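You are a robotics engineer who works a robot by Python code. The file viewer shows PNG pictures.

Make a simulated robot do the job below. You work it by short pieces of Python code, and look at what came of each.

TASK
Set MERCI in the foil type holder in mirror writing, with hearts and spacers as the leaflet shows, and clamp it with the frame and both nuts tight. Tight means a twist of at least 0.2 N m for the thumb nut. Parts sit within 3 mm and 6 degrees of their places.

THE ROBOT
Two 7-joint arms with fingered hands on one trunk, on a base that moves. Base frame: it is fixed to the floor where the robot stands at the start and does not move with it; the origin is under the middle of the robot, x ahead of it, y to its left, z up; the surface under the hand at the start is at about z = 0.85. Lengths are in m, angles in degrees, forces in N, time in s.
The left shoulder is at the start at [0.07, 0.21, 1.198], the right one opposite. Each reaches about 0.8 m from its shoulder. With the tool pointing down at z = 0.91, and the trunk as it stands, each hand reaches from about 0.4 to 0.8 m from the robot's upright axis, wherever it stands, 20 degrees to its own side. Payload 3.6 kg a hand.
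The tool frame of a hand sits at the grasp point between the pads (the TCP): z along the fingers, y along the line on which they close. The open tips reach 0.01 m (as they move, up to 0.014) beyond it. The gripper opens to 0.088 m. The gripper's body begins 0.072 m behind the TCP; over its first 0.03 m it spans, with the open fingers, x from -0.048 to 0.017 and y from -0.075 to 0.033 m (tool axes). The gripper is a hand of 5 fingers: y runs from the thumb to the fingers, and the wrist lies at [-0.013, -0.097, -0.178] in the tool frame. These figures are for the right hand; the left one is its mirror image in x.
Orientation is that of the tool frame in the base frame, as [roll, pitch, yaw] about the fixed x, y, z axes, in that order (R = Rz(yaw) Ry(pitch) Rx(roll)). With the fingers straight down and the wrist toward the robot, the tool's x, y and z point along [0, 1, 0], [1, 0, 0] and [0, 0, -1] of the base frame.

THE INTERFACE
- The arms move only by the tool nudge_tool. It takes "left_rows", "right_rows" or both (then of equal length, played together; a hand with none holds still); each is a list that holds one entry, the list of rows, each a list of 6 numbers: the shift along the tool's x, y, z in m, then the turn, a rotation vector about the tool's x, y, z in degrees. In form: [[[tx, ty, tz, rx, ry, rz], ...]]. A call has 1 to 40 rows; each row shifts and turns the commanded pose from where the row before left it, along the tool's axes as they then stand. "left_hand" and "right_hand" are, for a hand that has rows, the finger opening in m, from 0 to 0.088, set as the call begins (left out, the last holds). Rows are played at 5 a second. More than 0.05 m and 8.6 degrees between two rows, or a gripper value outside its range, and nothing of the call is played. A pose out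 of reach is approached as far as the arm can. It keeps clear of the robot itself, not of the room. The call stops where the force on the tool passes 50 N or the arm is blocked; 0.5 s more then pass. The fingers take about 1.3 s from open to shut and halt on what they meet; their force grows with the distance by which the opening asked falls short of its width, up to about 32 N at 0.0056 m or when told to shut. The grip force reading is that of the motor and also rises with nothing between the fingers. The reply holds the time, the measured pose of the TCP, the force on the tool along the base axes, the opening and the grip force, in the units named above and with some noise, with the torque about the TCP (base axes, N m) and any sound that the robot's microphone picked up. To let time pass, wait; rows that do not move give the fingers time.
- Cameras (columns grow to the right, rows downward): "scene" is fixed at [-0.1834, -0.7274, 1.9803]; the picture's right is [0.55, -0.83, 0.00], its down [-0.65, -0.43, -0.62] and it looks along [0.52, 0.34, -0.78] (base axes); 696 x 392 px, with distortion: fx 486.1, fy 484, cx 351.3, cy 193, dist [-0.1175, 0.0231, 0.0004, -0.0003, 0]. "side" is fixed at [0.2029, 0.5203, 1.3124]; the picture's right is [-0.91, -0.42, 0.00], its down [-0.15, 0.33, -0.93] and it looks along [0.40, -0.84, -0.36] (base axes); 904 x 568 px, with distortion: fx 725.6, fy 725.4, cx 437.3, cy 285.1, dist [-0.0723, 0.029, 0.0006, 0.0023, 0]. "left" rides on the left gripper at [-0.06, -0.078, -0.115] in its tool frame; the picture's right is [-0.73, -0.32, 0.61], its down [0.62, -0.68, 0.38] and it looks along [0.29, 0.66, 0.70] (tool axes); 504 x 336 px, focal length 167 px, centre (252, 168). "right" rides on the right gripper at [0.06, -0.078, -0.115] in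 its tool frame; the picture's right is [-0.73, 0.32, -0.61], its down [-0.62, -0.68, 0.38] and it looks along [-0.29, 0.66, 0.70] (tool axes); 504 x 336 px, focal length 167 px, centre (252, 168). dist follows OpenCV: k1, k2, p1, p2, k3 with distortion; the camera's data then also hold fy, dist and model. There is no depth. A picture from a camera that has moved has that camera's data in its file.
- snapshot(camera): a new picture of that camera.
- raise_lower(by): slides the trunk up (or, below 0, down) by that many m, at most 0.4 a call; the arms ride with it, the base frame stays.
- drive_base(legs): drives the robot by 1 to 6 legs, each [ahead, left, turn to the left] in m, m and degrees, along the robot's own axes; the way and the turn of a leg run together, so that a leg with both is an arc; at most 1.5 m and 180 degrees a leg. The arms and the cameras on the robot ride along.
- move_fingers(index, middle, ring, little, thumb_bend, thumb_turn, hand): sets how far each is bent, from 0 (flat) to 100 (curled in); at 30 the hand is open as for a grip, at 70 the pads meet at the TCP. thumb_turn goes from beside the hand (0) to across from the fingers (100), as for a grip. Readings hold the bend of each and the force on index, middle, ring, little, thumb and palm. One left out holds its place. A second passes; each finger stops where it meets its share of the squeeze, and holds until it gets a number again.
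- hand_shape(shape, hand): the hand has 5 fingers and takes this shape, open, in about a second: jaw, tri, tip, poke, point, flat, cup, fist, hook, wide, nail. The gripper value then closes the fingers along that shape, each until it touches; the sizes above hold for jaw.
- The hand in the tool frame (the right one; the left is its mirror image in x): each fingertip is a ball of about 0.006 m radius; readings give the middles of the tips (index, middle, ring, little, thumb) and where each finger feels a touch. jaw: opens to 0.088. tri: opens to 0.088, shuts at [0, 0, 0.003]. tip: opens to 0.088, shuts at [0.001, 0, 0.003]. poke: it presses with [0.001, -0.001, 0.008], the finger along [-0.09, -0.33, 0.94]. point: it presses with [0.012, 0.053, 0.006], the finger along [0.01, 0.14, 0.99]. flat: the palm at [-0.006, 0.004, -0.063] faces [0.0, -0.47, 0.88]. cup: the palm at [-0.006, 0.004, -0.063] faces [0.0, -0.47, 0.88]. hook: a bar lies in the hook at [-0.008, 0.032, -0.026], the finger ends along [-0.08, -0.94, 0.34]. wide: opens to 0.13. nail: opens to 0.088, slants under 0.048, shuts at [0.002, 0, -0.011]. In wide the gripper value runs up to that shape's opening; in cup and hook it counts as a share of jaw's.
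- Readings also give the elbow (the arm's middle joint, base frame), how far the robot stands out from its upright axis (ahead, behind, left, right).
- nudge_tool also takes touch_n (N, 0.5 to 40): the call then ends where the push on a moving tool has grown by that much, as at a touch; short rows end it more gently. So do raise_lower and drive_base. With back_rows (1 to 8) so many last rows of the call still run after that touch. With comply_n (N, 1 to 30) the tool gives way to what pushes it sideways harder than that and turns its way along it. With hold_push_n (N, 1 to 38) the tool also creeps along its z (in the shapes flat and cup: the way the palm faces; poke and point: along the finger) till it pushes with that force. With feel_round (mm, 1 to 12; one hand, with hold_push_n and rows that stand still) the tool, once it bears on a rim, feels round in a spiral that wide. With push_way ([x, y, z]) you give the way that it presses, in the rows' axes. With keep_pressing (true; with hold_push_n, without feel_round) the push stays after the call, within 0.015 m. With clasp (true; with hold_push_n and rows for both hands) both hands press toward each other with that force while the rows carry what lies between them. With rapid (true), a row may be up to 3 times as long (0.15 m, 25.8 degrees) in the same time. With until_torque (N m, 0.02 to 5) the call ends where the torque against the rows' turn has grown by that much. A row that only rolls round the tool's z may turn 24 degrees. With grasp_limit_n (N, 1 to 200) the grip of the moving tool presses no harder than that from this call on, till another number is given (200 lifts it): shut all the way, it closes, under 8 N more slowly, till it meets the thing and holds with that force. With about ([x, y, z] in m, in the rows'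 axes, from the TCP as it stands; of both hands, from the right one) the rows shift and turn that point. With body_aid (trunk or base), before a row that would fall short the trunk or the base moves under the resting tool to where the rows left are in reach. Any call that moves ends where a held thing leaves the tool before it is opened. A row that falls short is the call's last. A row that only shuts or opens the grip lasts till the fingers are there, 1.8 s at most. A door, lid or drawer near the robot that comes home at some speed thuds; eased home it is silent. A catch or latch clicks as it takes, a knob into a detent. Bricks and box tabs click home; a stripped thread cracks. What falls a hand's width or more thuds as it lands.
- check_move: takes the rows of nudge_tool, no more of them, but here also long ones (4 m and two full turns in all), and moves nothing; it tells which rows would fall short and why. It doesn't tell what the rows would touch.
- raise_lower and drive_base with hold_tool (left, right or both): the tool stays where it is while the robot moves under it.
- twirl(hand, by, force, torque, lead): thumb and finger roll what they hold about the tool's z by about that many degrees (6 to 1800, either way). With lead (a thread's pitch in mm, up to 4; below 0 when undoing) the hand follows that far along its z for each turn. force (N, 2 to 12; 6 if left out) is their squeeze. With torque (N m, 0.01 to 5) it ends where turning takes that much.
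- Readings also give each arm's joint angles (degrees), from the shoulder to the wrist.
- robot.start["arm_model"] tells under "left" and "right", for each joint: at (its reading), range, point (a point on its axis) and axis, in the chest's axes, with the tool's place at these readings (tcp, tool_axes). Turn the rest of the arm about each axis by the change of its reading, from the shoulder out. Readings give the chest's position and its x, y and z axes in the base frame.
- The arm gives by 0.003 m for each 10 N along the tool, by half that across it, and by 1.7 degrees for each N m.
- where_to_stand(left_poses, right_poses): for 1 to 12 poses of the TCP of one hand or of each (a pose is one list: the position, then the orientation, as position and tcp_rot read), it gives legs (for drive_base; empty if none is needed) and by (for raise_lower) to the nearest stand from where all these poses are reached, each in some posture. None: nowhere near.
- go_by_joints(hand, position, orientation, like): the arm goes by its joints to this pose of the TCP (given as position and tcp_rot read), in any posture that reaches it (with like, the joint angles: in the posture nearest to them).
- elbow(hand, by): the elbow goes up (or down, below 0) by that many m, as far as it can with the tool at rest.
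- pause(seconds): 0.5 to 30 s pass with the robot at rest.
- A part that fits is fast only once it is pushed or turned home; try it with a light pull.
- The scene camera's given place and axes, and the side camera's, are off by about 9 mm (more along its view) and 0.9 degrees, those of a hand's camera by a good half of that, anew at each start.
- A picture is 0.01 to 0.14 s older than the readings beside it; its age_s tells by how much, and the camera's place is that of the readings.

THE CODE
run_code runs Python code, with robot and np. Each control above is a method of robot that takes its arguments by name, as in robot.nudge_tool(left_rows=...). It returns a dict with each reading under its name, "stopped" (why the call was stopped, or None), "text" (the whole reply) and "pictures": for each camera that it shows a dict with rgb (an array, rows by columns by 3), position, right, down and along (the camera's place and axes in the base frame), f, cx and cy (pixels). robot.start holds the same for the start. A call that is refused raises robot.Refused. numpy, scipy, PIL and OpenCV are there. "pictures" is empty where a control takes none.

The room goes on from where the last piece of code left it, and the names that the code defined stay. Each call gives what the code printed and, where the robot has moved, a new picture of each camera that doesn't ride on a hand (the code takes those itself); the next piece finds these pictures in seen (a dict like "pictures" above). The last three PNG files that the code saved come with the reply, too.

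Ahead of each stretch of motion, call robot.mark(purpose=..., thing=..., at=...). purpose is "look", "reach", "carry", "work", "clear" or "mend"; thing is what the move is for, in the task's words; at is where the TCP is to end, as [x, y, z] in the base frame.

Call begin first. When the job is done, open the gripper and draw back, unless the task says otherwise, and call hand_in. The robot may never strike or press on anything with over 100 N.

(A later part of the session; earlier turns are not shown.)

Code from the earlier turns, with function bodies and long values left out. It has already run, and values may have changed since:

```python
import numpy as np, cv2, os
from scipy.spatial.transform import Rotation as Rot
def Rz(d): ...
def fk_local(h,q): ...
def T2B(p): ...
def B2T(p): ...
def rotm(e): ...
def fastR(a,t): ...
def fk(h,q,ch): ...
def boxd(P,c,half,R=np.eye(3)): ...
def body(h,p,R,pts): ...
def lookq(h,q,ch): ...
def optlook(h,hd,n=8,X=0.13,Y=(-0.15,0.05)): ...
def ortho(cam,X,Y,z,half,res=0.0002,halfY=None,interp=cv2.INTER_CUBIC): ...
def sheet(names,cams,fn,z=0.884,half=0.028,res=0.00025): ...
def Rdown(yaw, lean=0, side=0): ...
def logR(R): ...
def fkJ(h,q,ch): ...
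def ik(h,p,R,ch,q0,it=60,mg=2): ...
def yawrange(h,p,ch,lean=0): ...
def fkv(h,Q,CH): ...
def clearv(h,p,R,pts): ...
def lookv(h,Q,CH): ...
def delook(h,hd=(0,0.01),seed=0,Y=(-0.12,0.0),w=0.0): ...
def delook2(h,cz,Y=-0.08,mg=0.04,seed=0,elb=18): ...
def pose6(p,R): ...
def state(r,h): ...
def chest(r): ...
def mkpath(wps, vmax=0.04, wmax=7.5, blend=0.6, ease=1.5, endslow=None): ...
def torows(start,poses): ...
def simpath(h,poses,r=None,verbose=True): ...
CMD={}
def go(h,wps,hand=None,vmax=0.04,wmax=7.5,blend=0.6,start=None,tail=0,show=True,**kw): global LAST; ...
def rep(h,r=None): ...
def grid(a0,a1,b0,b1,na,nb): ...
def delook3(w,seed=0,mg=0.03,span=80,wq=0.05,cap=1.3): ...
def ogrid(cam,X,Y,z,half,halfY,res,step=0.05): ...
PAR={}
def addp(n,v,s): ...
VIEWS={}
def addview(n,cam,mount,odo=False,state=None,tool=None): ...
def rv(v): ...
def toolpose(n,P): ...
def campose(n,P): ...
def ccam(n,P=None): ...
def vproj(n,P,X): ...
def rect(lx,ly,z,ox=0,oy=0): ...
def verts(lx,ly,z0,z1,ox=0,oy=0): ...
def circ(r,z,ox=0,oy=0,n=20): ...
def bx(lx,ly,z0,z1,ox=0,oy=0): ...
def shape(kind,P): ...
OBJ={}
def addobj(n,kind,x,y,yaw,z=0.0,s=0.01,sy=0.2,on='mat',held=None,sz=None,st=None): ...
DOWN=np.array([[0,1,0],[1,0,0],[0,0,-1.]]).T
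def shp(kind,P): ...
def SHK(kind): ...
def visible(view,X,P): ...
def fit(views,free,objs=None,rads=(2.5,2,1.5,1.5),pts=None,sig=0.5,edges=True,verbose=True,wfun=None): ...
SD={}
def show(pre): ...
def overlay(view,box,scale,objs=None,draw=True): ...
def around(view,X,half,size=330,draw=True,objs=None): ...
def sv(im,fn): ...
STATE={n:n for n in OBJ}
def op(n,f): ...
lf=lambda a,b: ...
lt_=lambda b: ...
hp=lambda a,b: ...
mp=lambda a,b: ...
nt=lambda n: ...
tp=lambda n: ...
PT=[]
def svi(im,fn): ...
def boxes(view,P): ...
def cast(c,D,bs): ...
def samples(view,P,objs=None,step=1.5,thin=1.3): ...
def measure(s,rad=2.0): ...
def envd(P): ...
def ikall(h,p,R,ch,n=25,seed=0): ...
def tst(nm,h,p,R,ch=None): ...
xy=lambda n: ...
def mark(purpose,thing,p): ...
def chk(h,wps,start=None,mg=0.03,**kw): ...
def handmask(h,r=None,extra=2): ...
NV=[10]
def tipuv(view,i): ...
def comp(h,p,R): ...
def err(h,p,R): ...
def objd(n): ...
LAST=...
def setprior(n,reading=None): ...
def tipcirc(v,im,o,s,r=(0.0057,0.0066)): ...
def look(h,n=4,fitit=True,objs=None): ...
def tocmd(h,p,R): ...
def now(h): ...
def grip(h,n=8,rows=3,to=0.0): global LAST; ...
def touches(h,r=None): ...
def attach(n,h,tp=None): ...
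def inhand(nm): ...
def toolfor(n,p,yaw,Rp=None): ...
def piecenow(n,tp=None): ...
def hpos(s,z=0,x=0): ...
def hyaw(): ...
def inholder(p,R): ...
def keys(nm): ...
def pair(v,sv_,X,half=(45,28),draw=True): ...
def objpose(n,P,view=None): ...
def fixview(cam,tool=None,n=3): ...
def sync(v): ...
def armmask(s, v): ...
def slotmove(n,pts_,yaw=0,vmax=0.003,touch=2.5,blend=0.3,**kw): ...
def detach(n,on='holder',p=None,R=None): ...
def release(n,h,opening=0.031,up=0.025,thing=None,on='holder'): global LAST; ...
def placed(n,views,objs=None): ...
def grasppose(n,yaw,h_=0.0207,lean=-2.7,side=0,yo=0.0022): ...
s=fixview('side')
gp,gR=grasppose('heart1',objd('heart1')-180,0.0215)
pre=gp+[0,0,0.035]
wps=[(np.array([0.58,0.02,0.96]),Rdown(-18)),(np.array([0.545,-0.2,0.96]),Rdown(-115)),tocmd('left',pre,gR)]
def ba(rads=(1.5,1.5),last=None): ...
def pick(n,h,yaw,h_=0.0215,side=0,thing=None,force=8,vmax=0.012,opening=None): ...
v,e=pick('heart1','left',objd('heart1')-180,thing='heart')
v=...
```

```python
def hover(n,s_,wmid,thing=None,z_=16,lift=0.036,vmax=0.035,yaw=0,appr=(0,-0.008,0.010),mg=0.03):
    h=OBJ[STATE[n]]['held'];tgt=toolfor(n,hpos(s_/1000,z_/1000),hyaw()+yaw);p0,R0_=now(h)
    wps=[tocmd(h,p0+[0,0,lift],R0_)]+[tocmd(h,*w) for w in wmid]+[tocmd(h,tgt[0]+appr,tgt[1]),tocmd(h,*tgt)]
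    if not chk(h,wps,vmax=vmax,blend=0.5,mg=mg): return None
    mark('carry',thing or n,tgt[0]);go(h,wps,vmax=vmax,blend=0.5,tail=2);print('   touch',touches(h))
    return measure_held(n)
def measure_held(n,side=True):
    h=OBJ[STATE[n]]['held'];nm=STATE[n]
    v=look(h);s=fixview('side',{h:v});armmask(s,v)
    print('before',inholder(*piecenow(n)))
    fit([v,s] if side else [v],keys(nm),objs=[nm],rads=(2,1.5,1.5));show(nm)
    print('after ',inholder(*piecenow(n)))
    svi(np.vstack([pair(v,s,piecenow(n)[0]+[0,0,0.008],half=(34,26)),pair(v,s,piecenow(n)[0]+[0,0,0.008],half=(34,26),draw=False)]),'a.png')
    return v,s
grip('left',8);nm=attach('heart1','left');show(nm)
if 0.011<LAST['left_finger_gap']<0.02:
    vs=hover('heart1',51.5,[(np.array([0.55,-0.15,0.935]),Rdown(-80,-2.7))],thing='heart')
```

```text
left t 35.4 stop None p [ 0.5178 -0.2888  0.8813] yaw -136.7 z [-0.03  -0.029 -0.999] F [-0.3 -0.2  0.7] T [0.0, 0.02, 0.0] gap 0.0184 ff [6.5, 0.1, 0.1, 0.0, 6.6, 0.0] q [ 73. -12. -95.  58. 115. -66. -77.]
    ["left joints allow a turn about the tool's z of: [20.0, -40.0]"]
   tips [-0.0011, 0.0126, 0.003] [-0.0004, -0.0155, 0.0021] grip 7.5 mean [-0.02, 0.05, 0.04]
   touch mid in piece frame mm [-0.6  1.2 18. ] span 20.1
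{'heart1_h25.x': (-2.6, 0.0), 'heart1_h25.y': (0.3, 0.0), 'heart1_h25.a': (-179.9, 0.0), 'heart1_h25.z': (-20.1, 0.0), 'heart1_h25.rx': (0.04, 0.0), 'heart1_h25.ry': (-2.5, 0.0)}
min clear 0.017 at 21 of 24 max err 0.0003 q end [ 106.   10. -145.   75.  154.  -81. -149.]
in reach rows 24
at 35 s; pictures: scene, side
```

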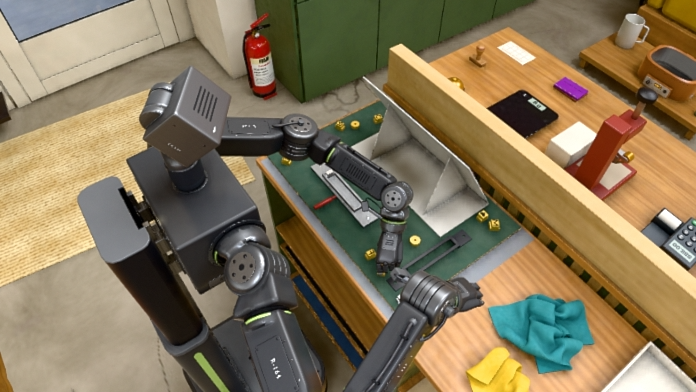

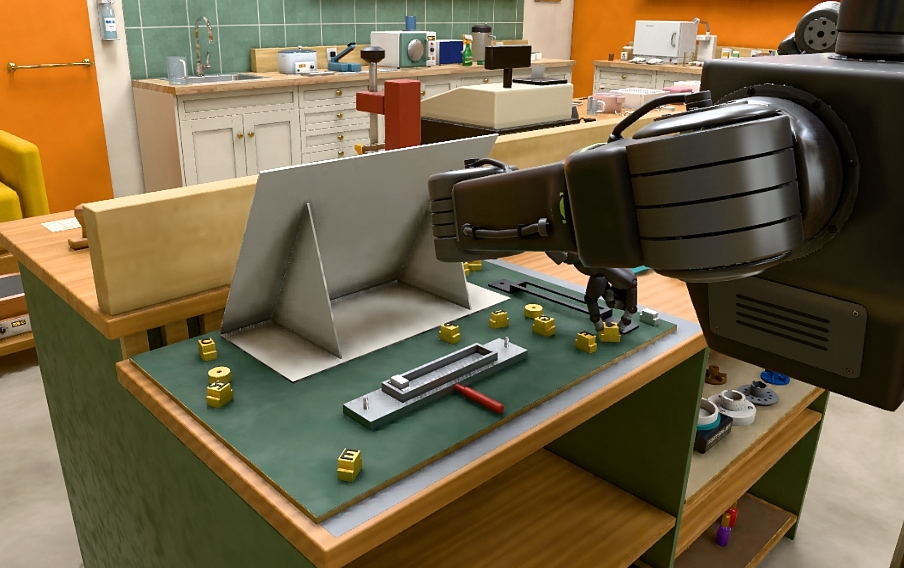

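```python
vs=hover('heart1',51.5,[(np.array([0.55,-0.15,0.935]),Rdown(-80,-2.7))],thing='heart',yaw=180)
```

```text
min clear 0.088 at 20 of 21 max err 0.0005 q end [  79.   46. -103.  128.   30.  -78.   93.]
in reach rows 21
left t 40.3 stop None p [0.5864 0.0337 0.9104] yaw -0.2 z [ 0.044  0.003 -0.999] F [ 0.8 -0.8 -1.4] T [0.03, 0.0, -0.02] gap 0.0184 ff [6.3, 0.1, 0.0, 0.0, 6.2, 0.0] q [  82.   45. -106.  129.   31.  -78.   96.]
    ["left joints allow a turn about the tool's z of: [60.0, -90.0]"]
   touch [array([-0.0016,  0.0085,  0.0034]), None, None, None, array([-0.0006, -0.0118,  0.0019])]
median px {'L26': (0.15, 595)}
L26 tool [586.4  34.6 911.4] z [ 0.047  0.002 -0.999] yaw -0.2 vs cmd [-0.8 -0.5 -0.4] vs read [-0.   0.9  1. ] sd [np.float64(0.13), np.float64(0.17), np.float64(0.13)]
before x -2.0 s 52.0 z 17.4 yaw -179.8 up [-0.2 -0.1]
median px {'L26': (0.09, 18), 'S27': (0.2, 26)}
{'heart1_h25.x': (-2.3, 0.4), 'heart1_h25.y': (-0.7, 0.27), 'heart1_h25.a': (-179.89, 1.05), 'heart1_h25.z': (-20.0, 0.21), 'heart1_h25.rx': (0.18, 0.73), 'heart1_h25.ry': (-2.53, 0.96)}
after  x -1.7 s 51.0 z 17.5 yaw -179.8 up [-0.2  0.1]
at 40 s; pictures: scene, side, a.png
```

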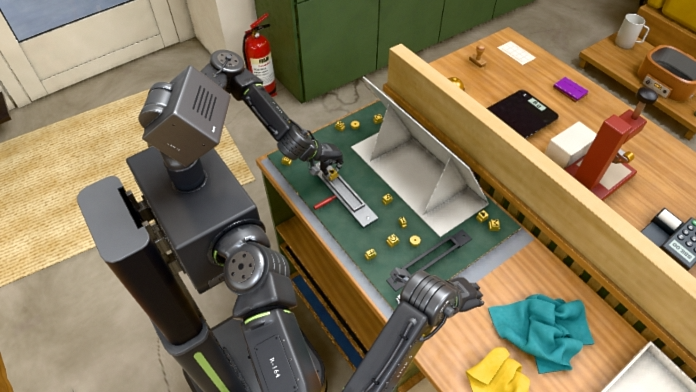

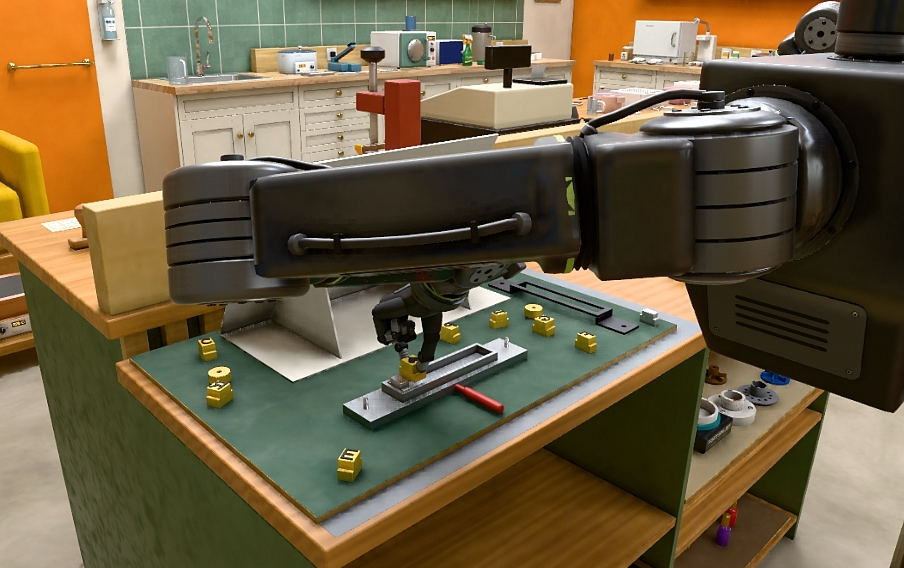

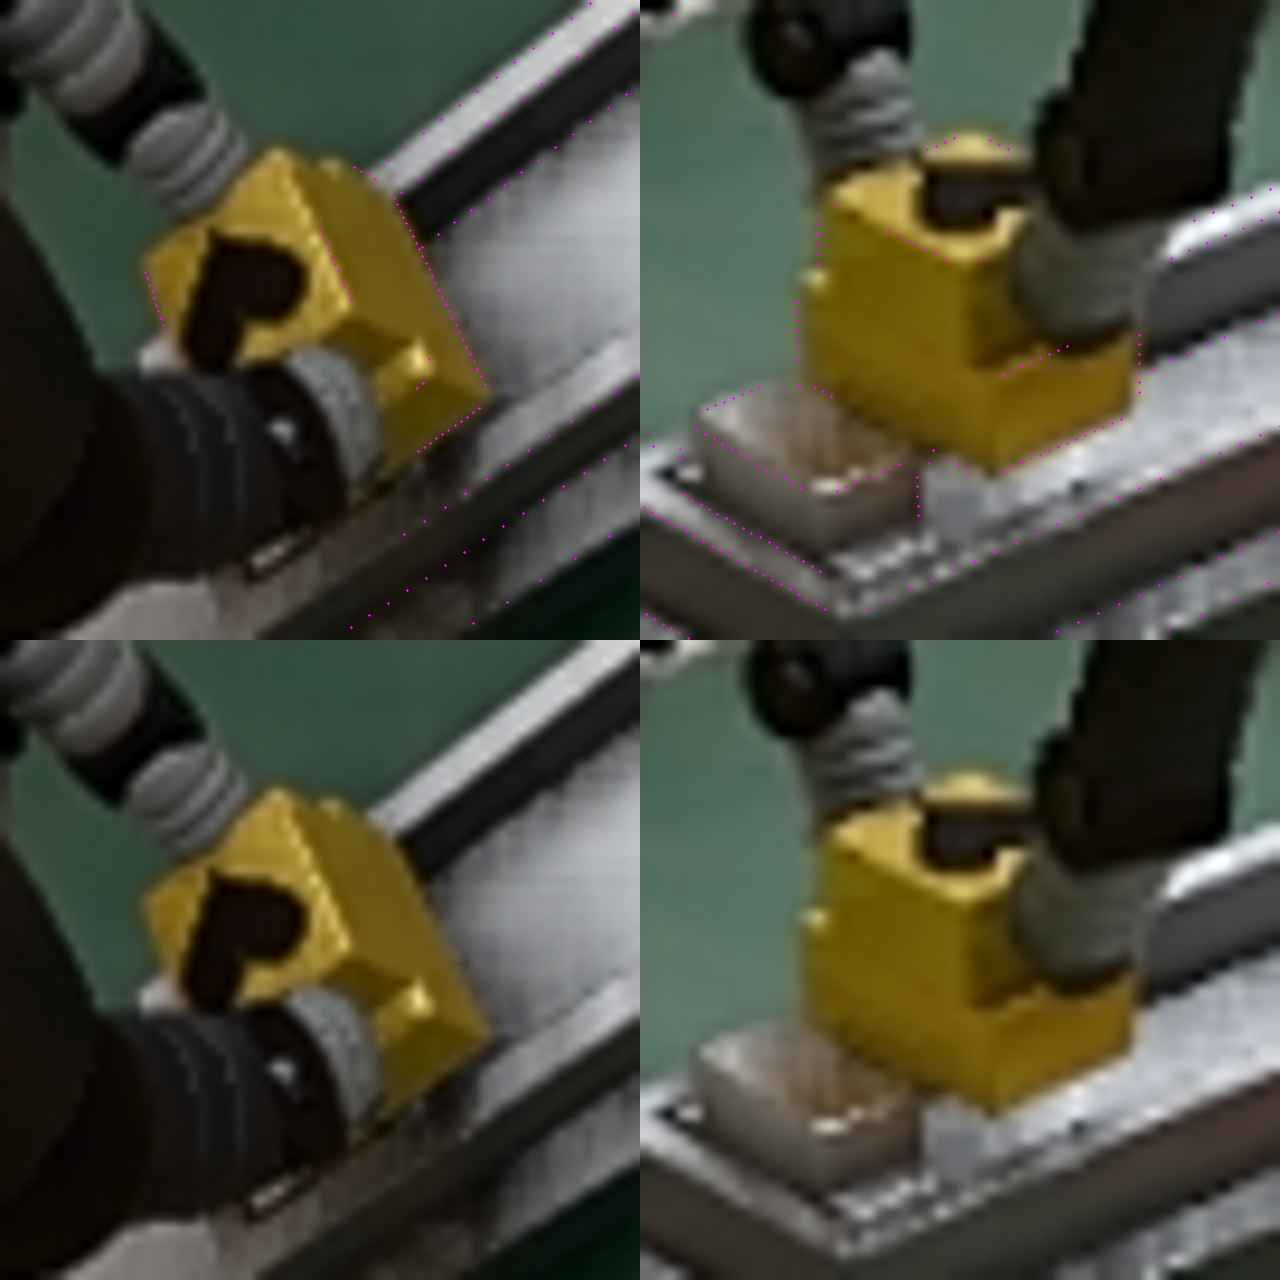

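```python
mark('carry','heart',toolfor('heart1',hpos(0.0557),hyaw()+180)[0])
r=slotmove('heart1',[(0.3,51.5,14.5),(0.3,51.7,8),(0.2,52.5,3.5),(0.2,56.3,2.8),(0.2,56.3,0)],yaw=180)
v,s=measure_held('heart1');placed('sp1',[v,s])
```

```text
left t 41.8 stop stopped in row 5 (left hand): the force on the tool changed by as much as was asked; the commanded pose now lies on the row's line, as far along as the tool got p [0.5898 0.0348 0.9051] yaw -0.2 z [ 0.047  0.005 -0.999] F [-0.6 -1.  -0.9] T [-0.05, 0.03, -0.02] gap 0.0181 ff [6.1, 0.0, 0.0, 0.0, 7.0, 0.0] q [  85.   44. -110.  128.   31.  -76.   98.]
    ["left joints allow a turn about the tool's z of: [60.0, -90.0]", "stopped in row 5 (left hand): the force on the tool changed by as much as was asked; the commanded pose now lies on the row's line, as far along as the tool got"]
   touch [array([-0.0013,  0.0087,  0.0034]), None, None, None, array([-0.001 , -0.0123,  0.002 ])]
median px {'L28': (0.12, 581)}
L28 tool [589.   35.  905.1] z [ 0.047  0.003 -0.999] yaw -0.3 vs cmd [-0.8  0.2 -0. ] vs read [-0.8  0.2 -0. ] sd [np.float64(0.14), np.float64(0.18), np.float64(0.17)]
before x 0.9 s 51.5 z 11.3 yaw -179.9 up [-0.2  0. ]
median px {'L28': (0.15, 25), 'S29': (0.33, 18)}
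{'heart1_h25.x': (-3.6, 0.28), 'heart1_h25.y': (-0.2, 0.28), 'heart1_h25.a': (-180.68, 1.05), 'heart1_h25.z': (-20.2, 0.22), 'heart1_h25.rx': (-0.76, 0.71), 'heart1_h25.ry': (-2.56, 0.96)}
after  x -0.4 s 52.0 z 11.0 yaw 179.4 up [-0.2 -1. ]
median px {'S29': (0.46, 21)}
sp1 x 0.1 s 71.0 z 0.0 yaw -0.0 up [0. 0.] sd 0.74
at 42 s; pictures: scene, side, a.png
```

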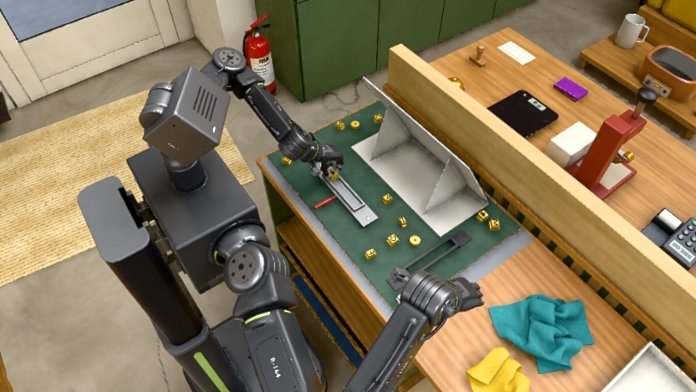

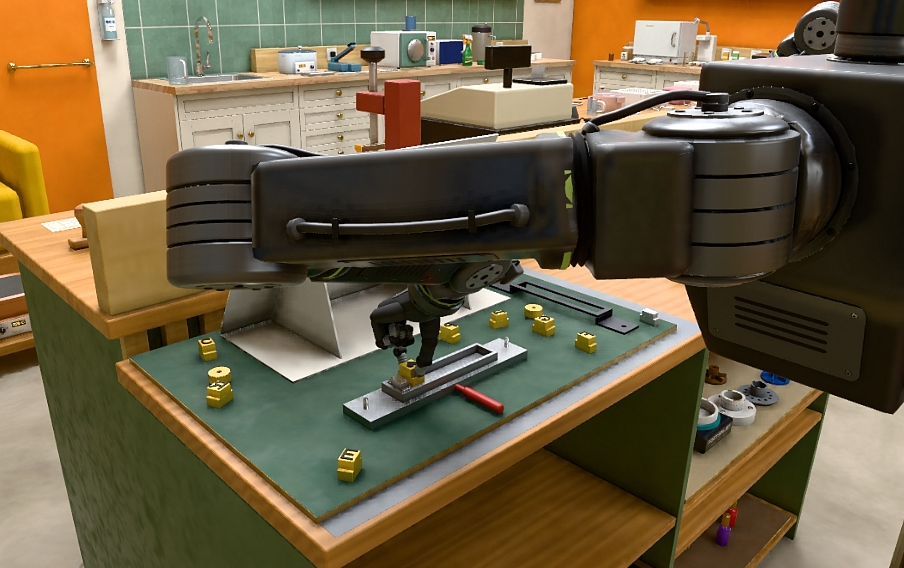

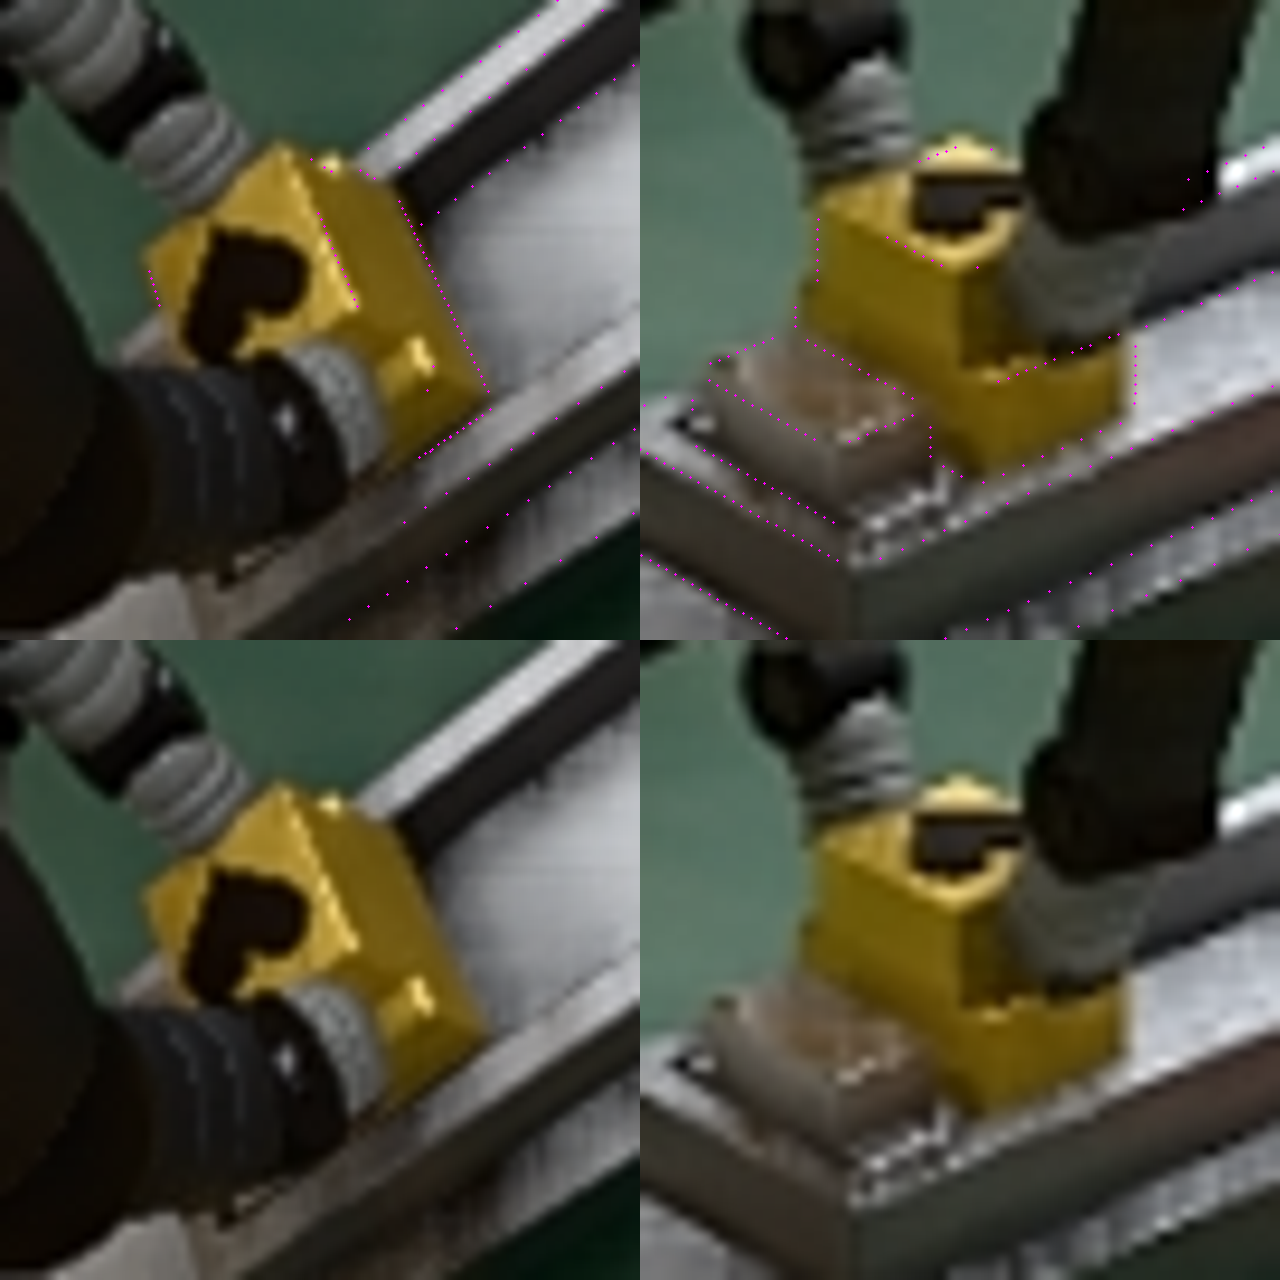

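```python
nm=STATE['heart1']
for k,val in dict(x=-0.0023,y=-0.0007,a=np.radians(-179.9),z=-0.020,rx=0.003,ry=np.radians(-2.53)).items(): PAR[nm+'.'+k]=val
print(inholder(*piecenow('heart1')))
r=slotmove('heart1',[(0.0,51.5,11.3),(0.0,51.7,7),(0.0,52.5,3.5),(0.0,56.3,2.8),(0.0,56.3,0)],yaw=180,vmax=0.0025)
v=look('left');s=fixview('side',{'left':v});armmask(s,v);print(inholder(*piecenow('heart1')))
X=piecenow('heart1')[0]+[0,0,0.01];svi(np.vstack([pair(v,s,X,half=(34,26)),pair(v,s,X,half=(34,26),draw=False)]),'a.png')
```

```text
x 0.9 s 51.5 z 11.3 yaw -179.9 up [-0.2  0. ]
left t 43.4 stop None p [0.5896 0.0398 0.8939] yaw -0.2 z [ 0.047  0.005 -0.999] F [-0.6 -1.   1.1] T [0.01, 0.05, -0.02] gap 0.0181 ff [6.6, 0.0, 0.1, 0.0, 9.4, 0.1] q [  84.   45. -111.  127.   29.  -75.   98.]
    ["left joints allow a turn about the tool's z of: [60.0, -90.0]"]
   touch [array([-0.0013,  0.009 ,  0.0035]), None, None, None, array([-0.0022, -0.0137,  0.0038])]
median px {'L30': (0.16, 556)}
L30 tool [588.4  39.1 895.1] z [ 0.048  0.002 -0.999] yaw -0.3 vs cmd [-0.6 -0.6  1.3] vs read [-1.2 -0.8  1.2] sd [np.float64(0.14), np.float64(0.17), np.float64(0.16)]
x 0.3 s 55.5 z 1.3 yaw -179.9 up [-0.2  0. ]
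at 44 s; pictures: scene, side, a.png
```

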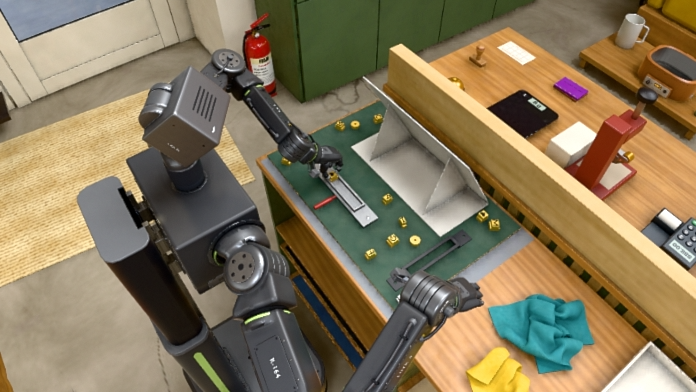

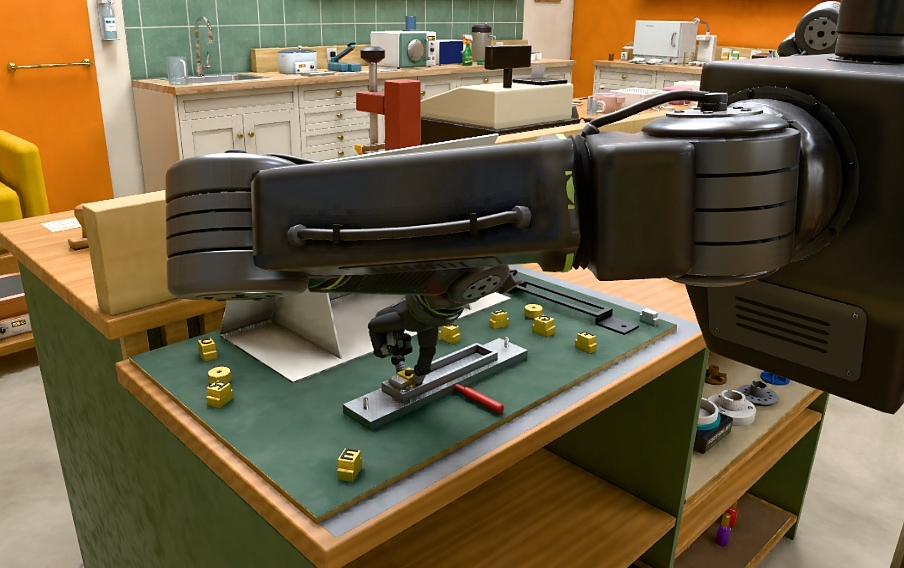

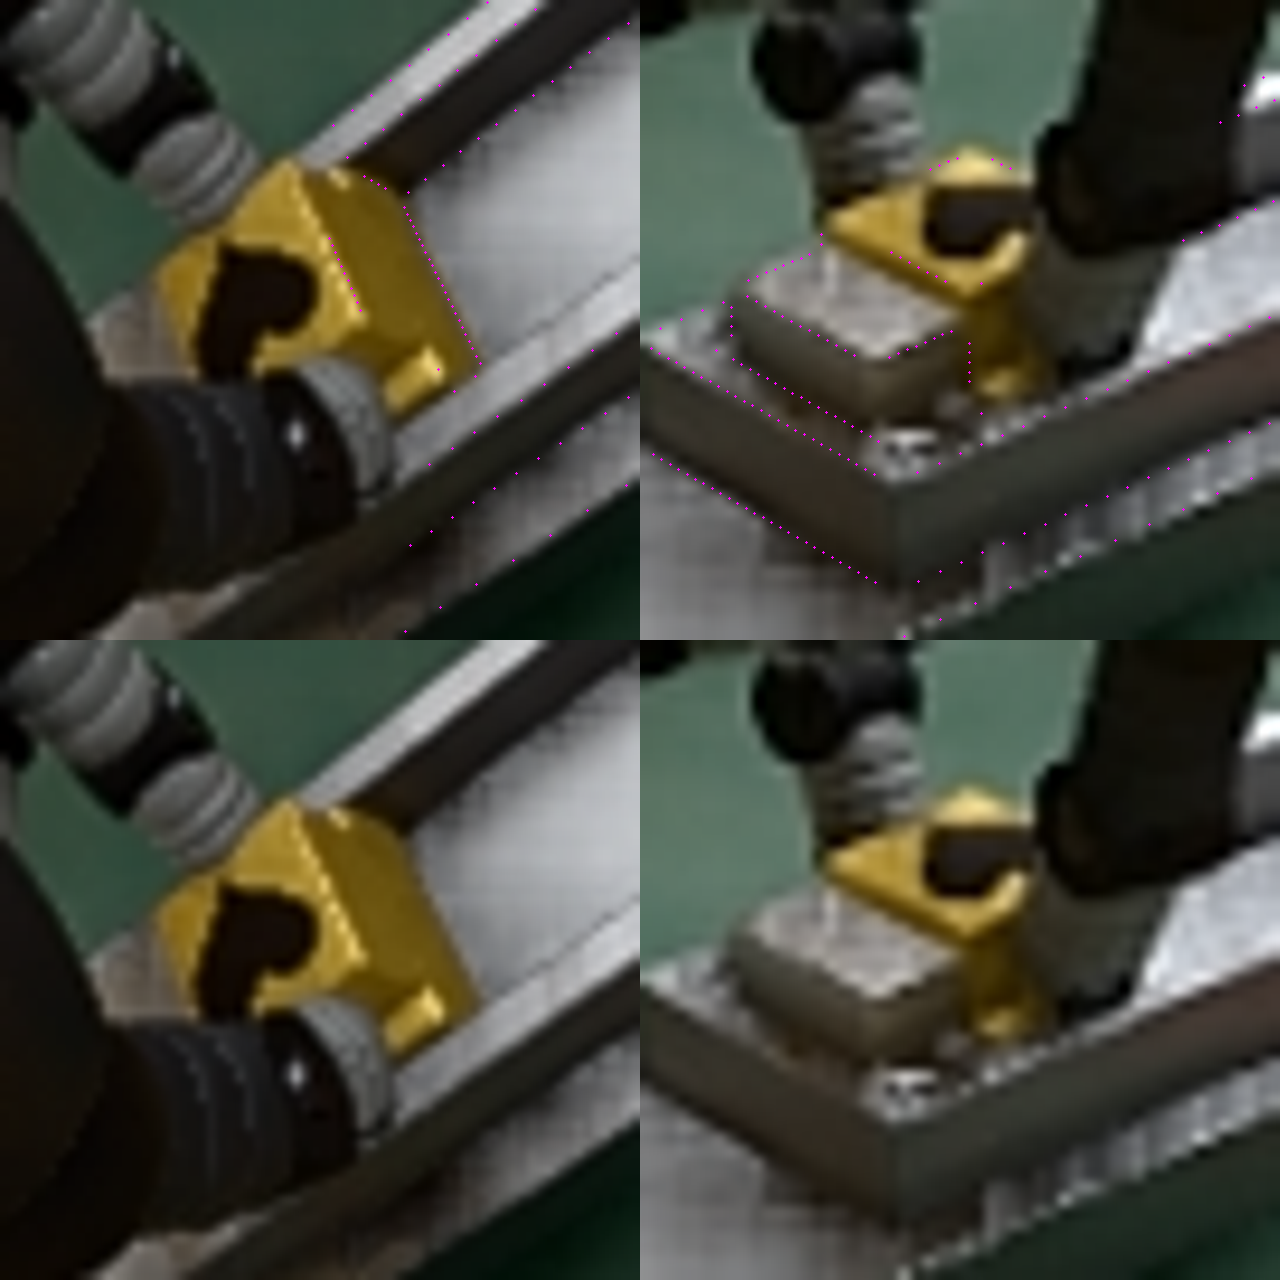

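```python
HS=np.array([[0,-0.025,0.003,0.008],[0.0,0.024,0.004,0.007],[0.003,0.043,-0.03,0.011],[0.005,0.035,-0.07,0.015],[-0.025,0.028,-0.045,0.022],[0,-0.035,-0.04,0.015],[-0.015,0.0,-0.08,0.035],[-0.015,-0.04,-0.10,0.037],[0.06,-0.078,-0.115,0.025],[0.055,-0.09,-0.135,0.025],[-0.013,-0.07,-0.14,0.042],[-0.013,-0.097,-0.178,0.05]])
release('heart1','left',thing='heart')
v=look('left');s=fixview('side');placed('heart1',[v,s],['sp1'])
X=hpos(0.06,0.015);svi(np.vstack([pair(v,s,X,half=(34,26)),pair(v,s,X,half=(34,26),draw=False)]),'a.png')
for sd_ in(0,-10,-18,-25):
    gp,gR=grasppose('C',objd('C')-180,side=sd_)
    for up in(0,0.035):
        q,e=ik('left',gp+[0,0,up],gR,chest(LAST),[80,25,-100,45,90,-35,0]);pp,RR,pts=fk('left',q,chest(LAST));print(sd_,up,round(e,4),q.round(0),(clearv('left',pp[None],RR[None],pts[None])[0][:18]*1000).round(0))
```

```text
left t 45.6 stop None p [0.5891 0.0379 0.9196] yaw -0.2 z [ 0.047  0.005 -0.999] F [-0.3 -0.2  0. ] T [0.01, 0.0, 0.01] gap 0.0307 ff [0.1, 0.2, 0.0, 0.0, 0.0, 0.0] q [  89.   45. -112.  129.   33.  -75.   98.]
    ["left joints allow a turn about the tool's z of: [60.0, -100.0]"]
median px {'L33': (0.11, 641)}
L33 tool [588.1  38.5 918.5] z [ 0.048  0.003 -0.999] yaw -0.3 vs cmd [-0.9 -1.1 -0.3] vs read [-1.1  0.5 -1.1] sd [np.float64(0.11), np.float64(0.11), np.float64(0.11)]
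median px {'L33': (0.09, 33), 'S34': (0.17, 44)}
heart1 x 0.7 s 55.4 z 0.0 yaw -179.9 up [0. 0.] sd 0.12
sp1 x 1.0 s 70.0 z 0.0 yaw 0.1 up [0. 0.] sd 0.32
0 0 0.0002 [ 78.  26. -98.  40.  93. -34.   1.] [ 63.  31.  23.  25.  40.  50.  23.  32.  31.  32.  34.  34. 240. 186.
 135.  90.  56.  29.]
0 0.035 0.0001 [ 82.  29. -99.  45.  91. -36.   5.] [ 51.  30.  34.  38.  47.  41.  27.  30.  13.  15.  31.  30. 248. 193.
 139.  89.  49.  25.]
-10 0 0.0004 [ 74.  24. -87.  28. 108. -39. -17.] [ 63.  31.  28.  37.  48.  55.  37.  48.  28.  34.  56.  62. 232. 182.
 135.  97.  71.  56.]
-10 0.035 0.0001 [ 78.  28. -90.  36. 105. -40. -10.] [ 51.  30.  39.  48.  51.  47.  40.  47.  13.  21.  54.  59. 243. 190.
 141.  98.  68.  54.]
-18 0 0.0041 [ 73.  17. -79.  11. 118. -46. -32.] [ 64.  31.  32.  44.  53.  60.  46.  60.  34.  44.  73.  83. 215. 167.
 126.  96.  81.  78.]
-18 0.035 0.0003 [ 76.  23. -83.  23. 115. -46. -23.] [ 51.  30.  42.  56.  50.  52.  50.  60.  22.  34.  72.  82. 229. 179.
 134.  99.  80.  77.]
-25 0 0.0173 [ 73.  13. -69.   4. 119. -52. -40.] [ 57.  14.   5.  23.  27.  49.  27.  48.  35.  45.  67.  83. 207. 160.
 120.  92.  79.  77.]
-25 0.035 0.0057 [ 76.  19. -77.  11. 122. -52. -31.] [ 52.  29.  44.  59.  53.  56.  56.  69.  34.  48.  85.  99. 216. 169.
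 129. 100.  90.  93.]
at 46 s; pictures: scene, side, a.png
```

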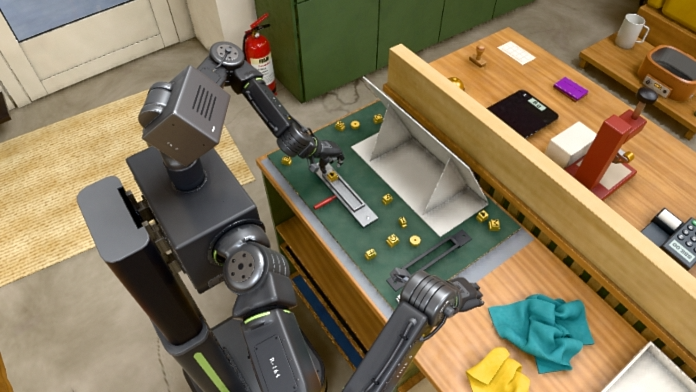

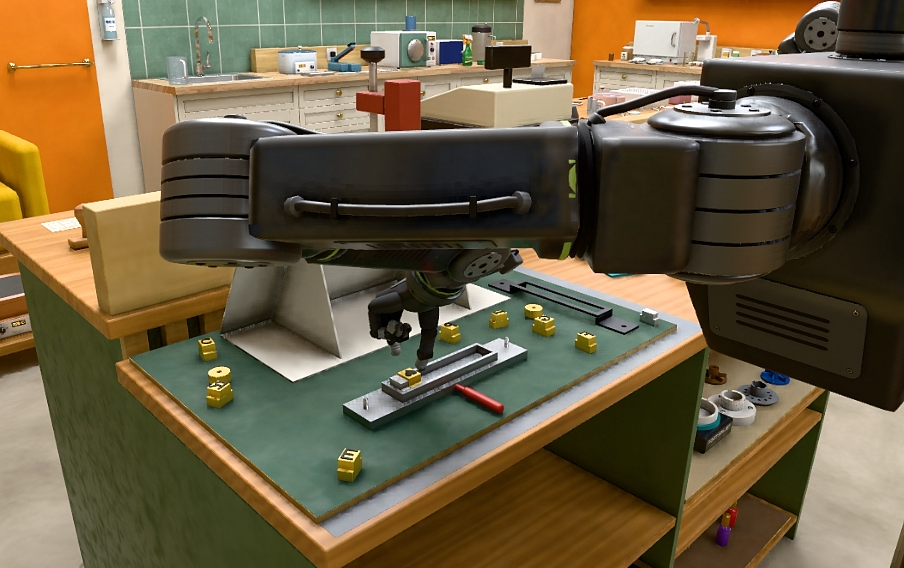

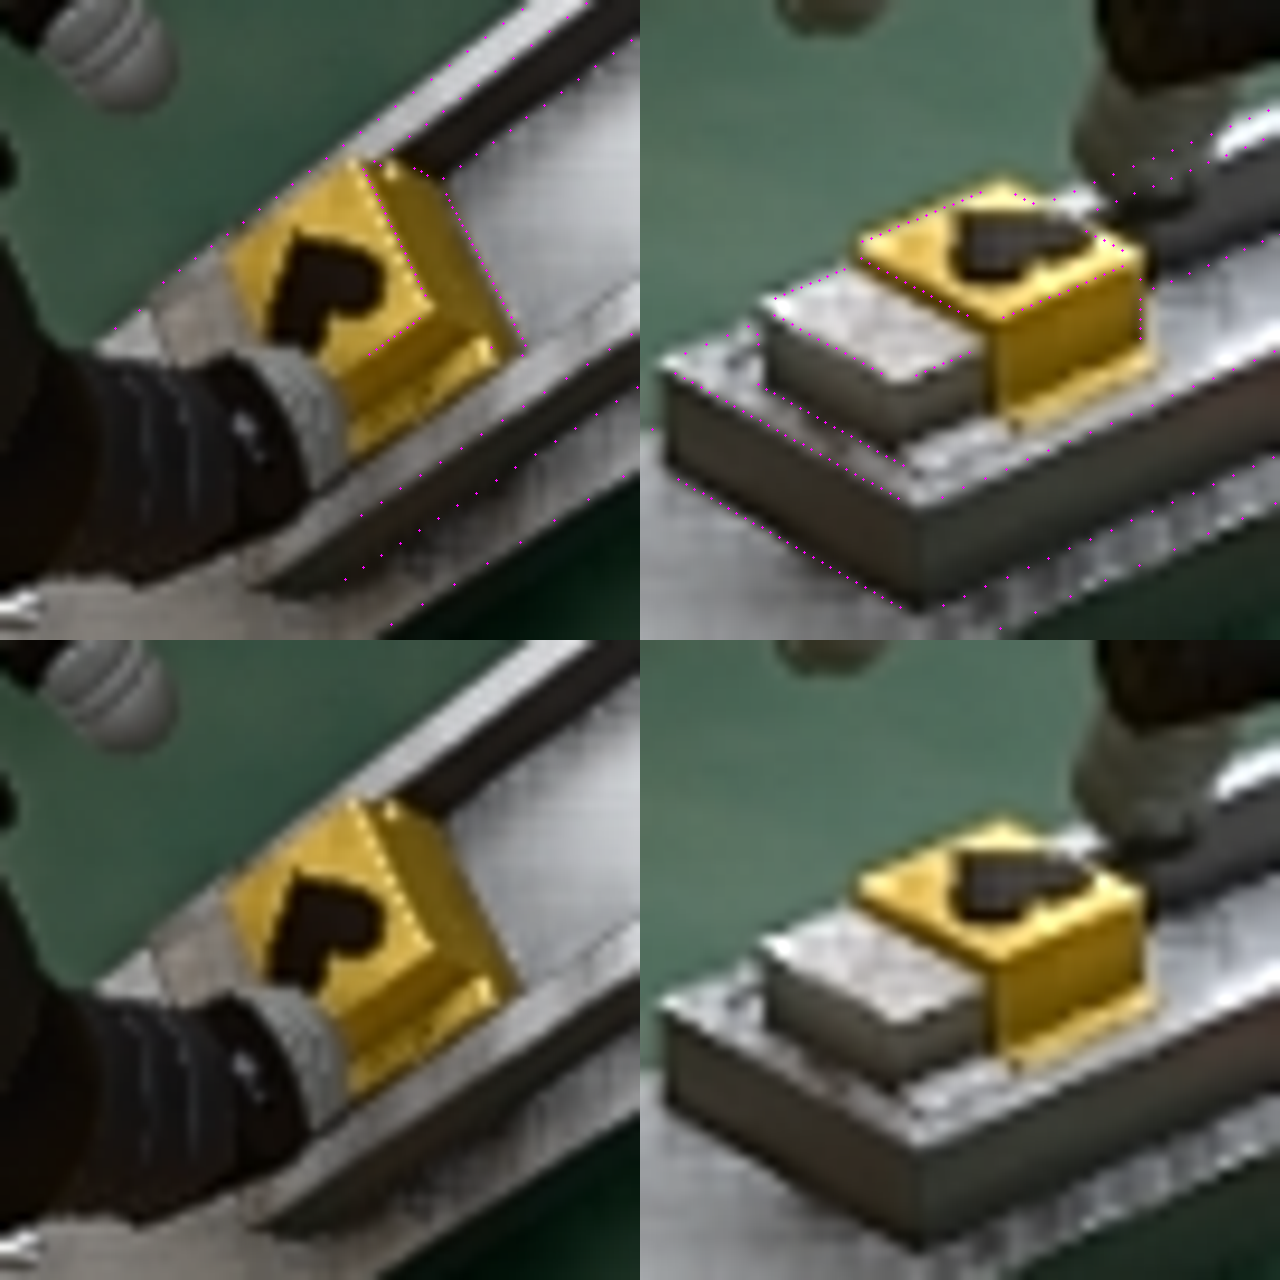

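```python
gp,gR=grasppose('C',objd('C')-180,side=-10);pre=gp+[-0.02,0.008,0.032]
wps=[(np.array([0.62,0.09,0.94]),Rdown(-4,-2.7,-3)),(np.array([0.76,0.185,0.935]),gR),tocmd('left',pre,gR)]
if chk('left',wps,mg=0.02):
    mark('reach','letter C',pre);go('left',wps,hand=0.036,tail=1)
    v=look('left');svi(overlay(v,(0,0,504,336),3),'a.png')
gp,gR=grasppose('sp2',objd('sp2'));pre=gp+[0,0,0.035]
CMD['right']=state(LAST,'right')
wps=[(np.array([0.505,-0.42,0.99]),Rdown(-3,-8)),(pre,gR)]
print(chk('right',wps))
```

```text
min clear 0.032 at 9 of 10 max err 0.0005 q end [  83.   34. -104.   47.  112.  -34.   -5.]
in reach rows 10
left t 48.5 stop None p [0.8381 0.1736 0.9134] yaw -12.9 z [ 0.001 -0.178 -0.984] F [ 0.9  0.7 -0.4] T [0.02, 0.01, 0.0] gap 0.0349 ff [0.0, 0.0, 0.1, 0.0, 0.0, 0.0] q [  83.   35. -102.   50.  109.  -35.   -4.]
    ["left joints allow a turn about the tool's z of: [20.0, -80.0]"]
median px {'L35': (0.18, 223)}
L35 tool [838.5 174.7 912.5] z [-0.    -0.18  -0.984] yaw -13.0 vs cmd [-1.6 -0.  -1.9] vs read [ 0.4  1.2 -0.9] sd [np.float64(0.1), np.float64(0.1), np.float64(0.18)]
min clear 0.241 at 5 of 8 max err 0.0035 q end [-66.  90.  38. 142.  27. -57.  77.]
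right hand would fall short: row 5 (row 5: joint 4 at its end (1 is at the shoulder); short by 0.019 m and 1.0 degrees; another posture of the arm reaches the last pose; with body_aid the robot looks for a place from which the rows are in reach)
right fingertips at the last pose, as now bent (base frame): [[0.387, -0.555, 0.919], [0.382, -0.568, 0.918], [0.376, -0.581, 0.921], [0.368, -0.592, 0.937], [0.295, -0.518, 0.915]] rows 8
False
at 49 s; pictures: scene, side, a.png
```

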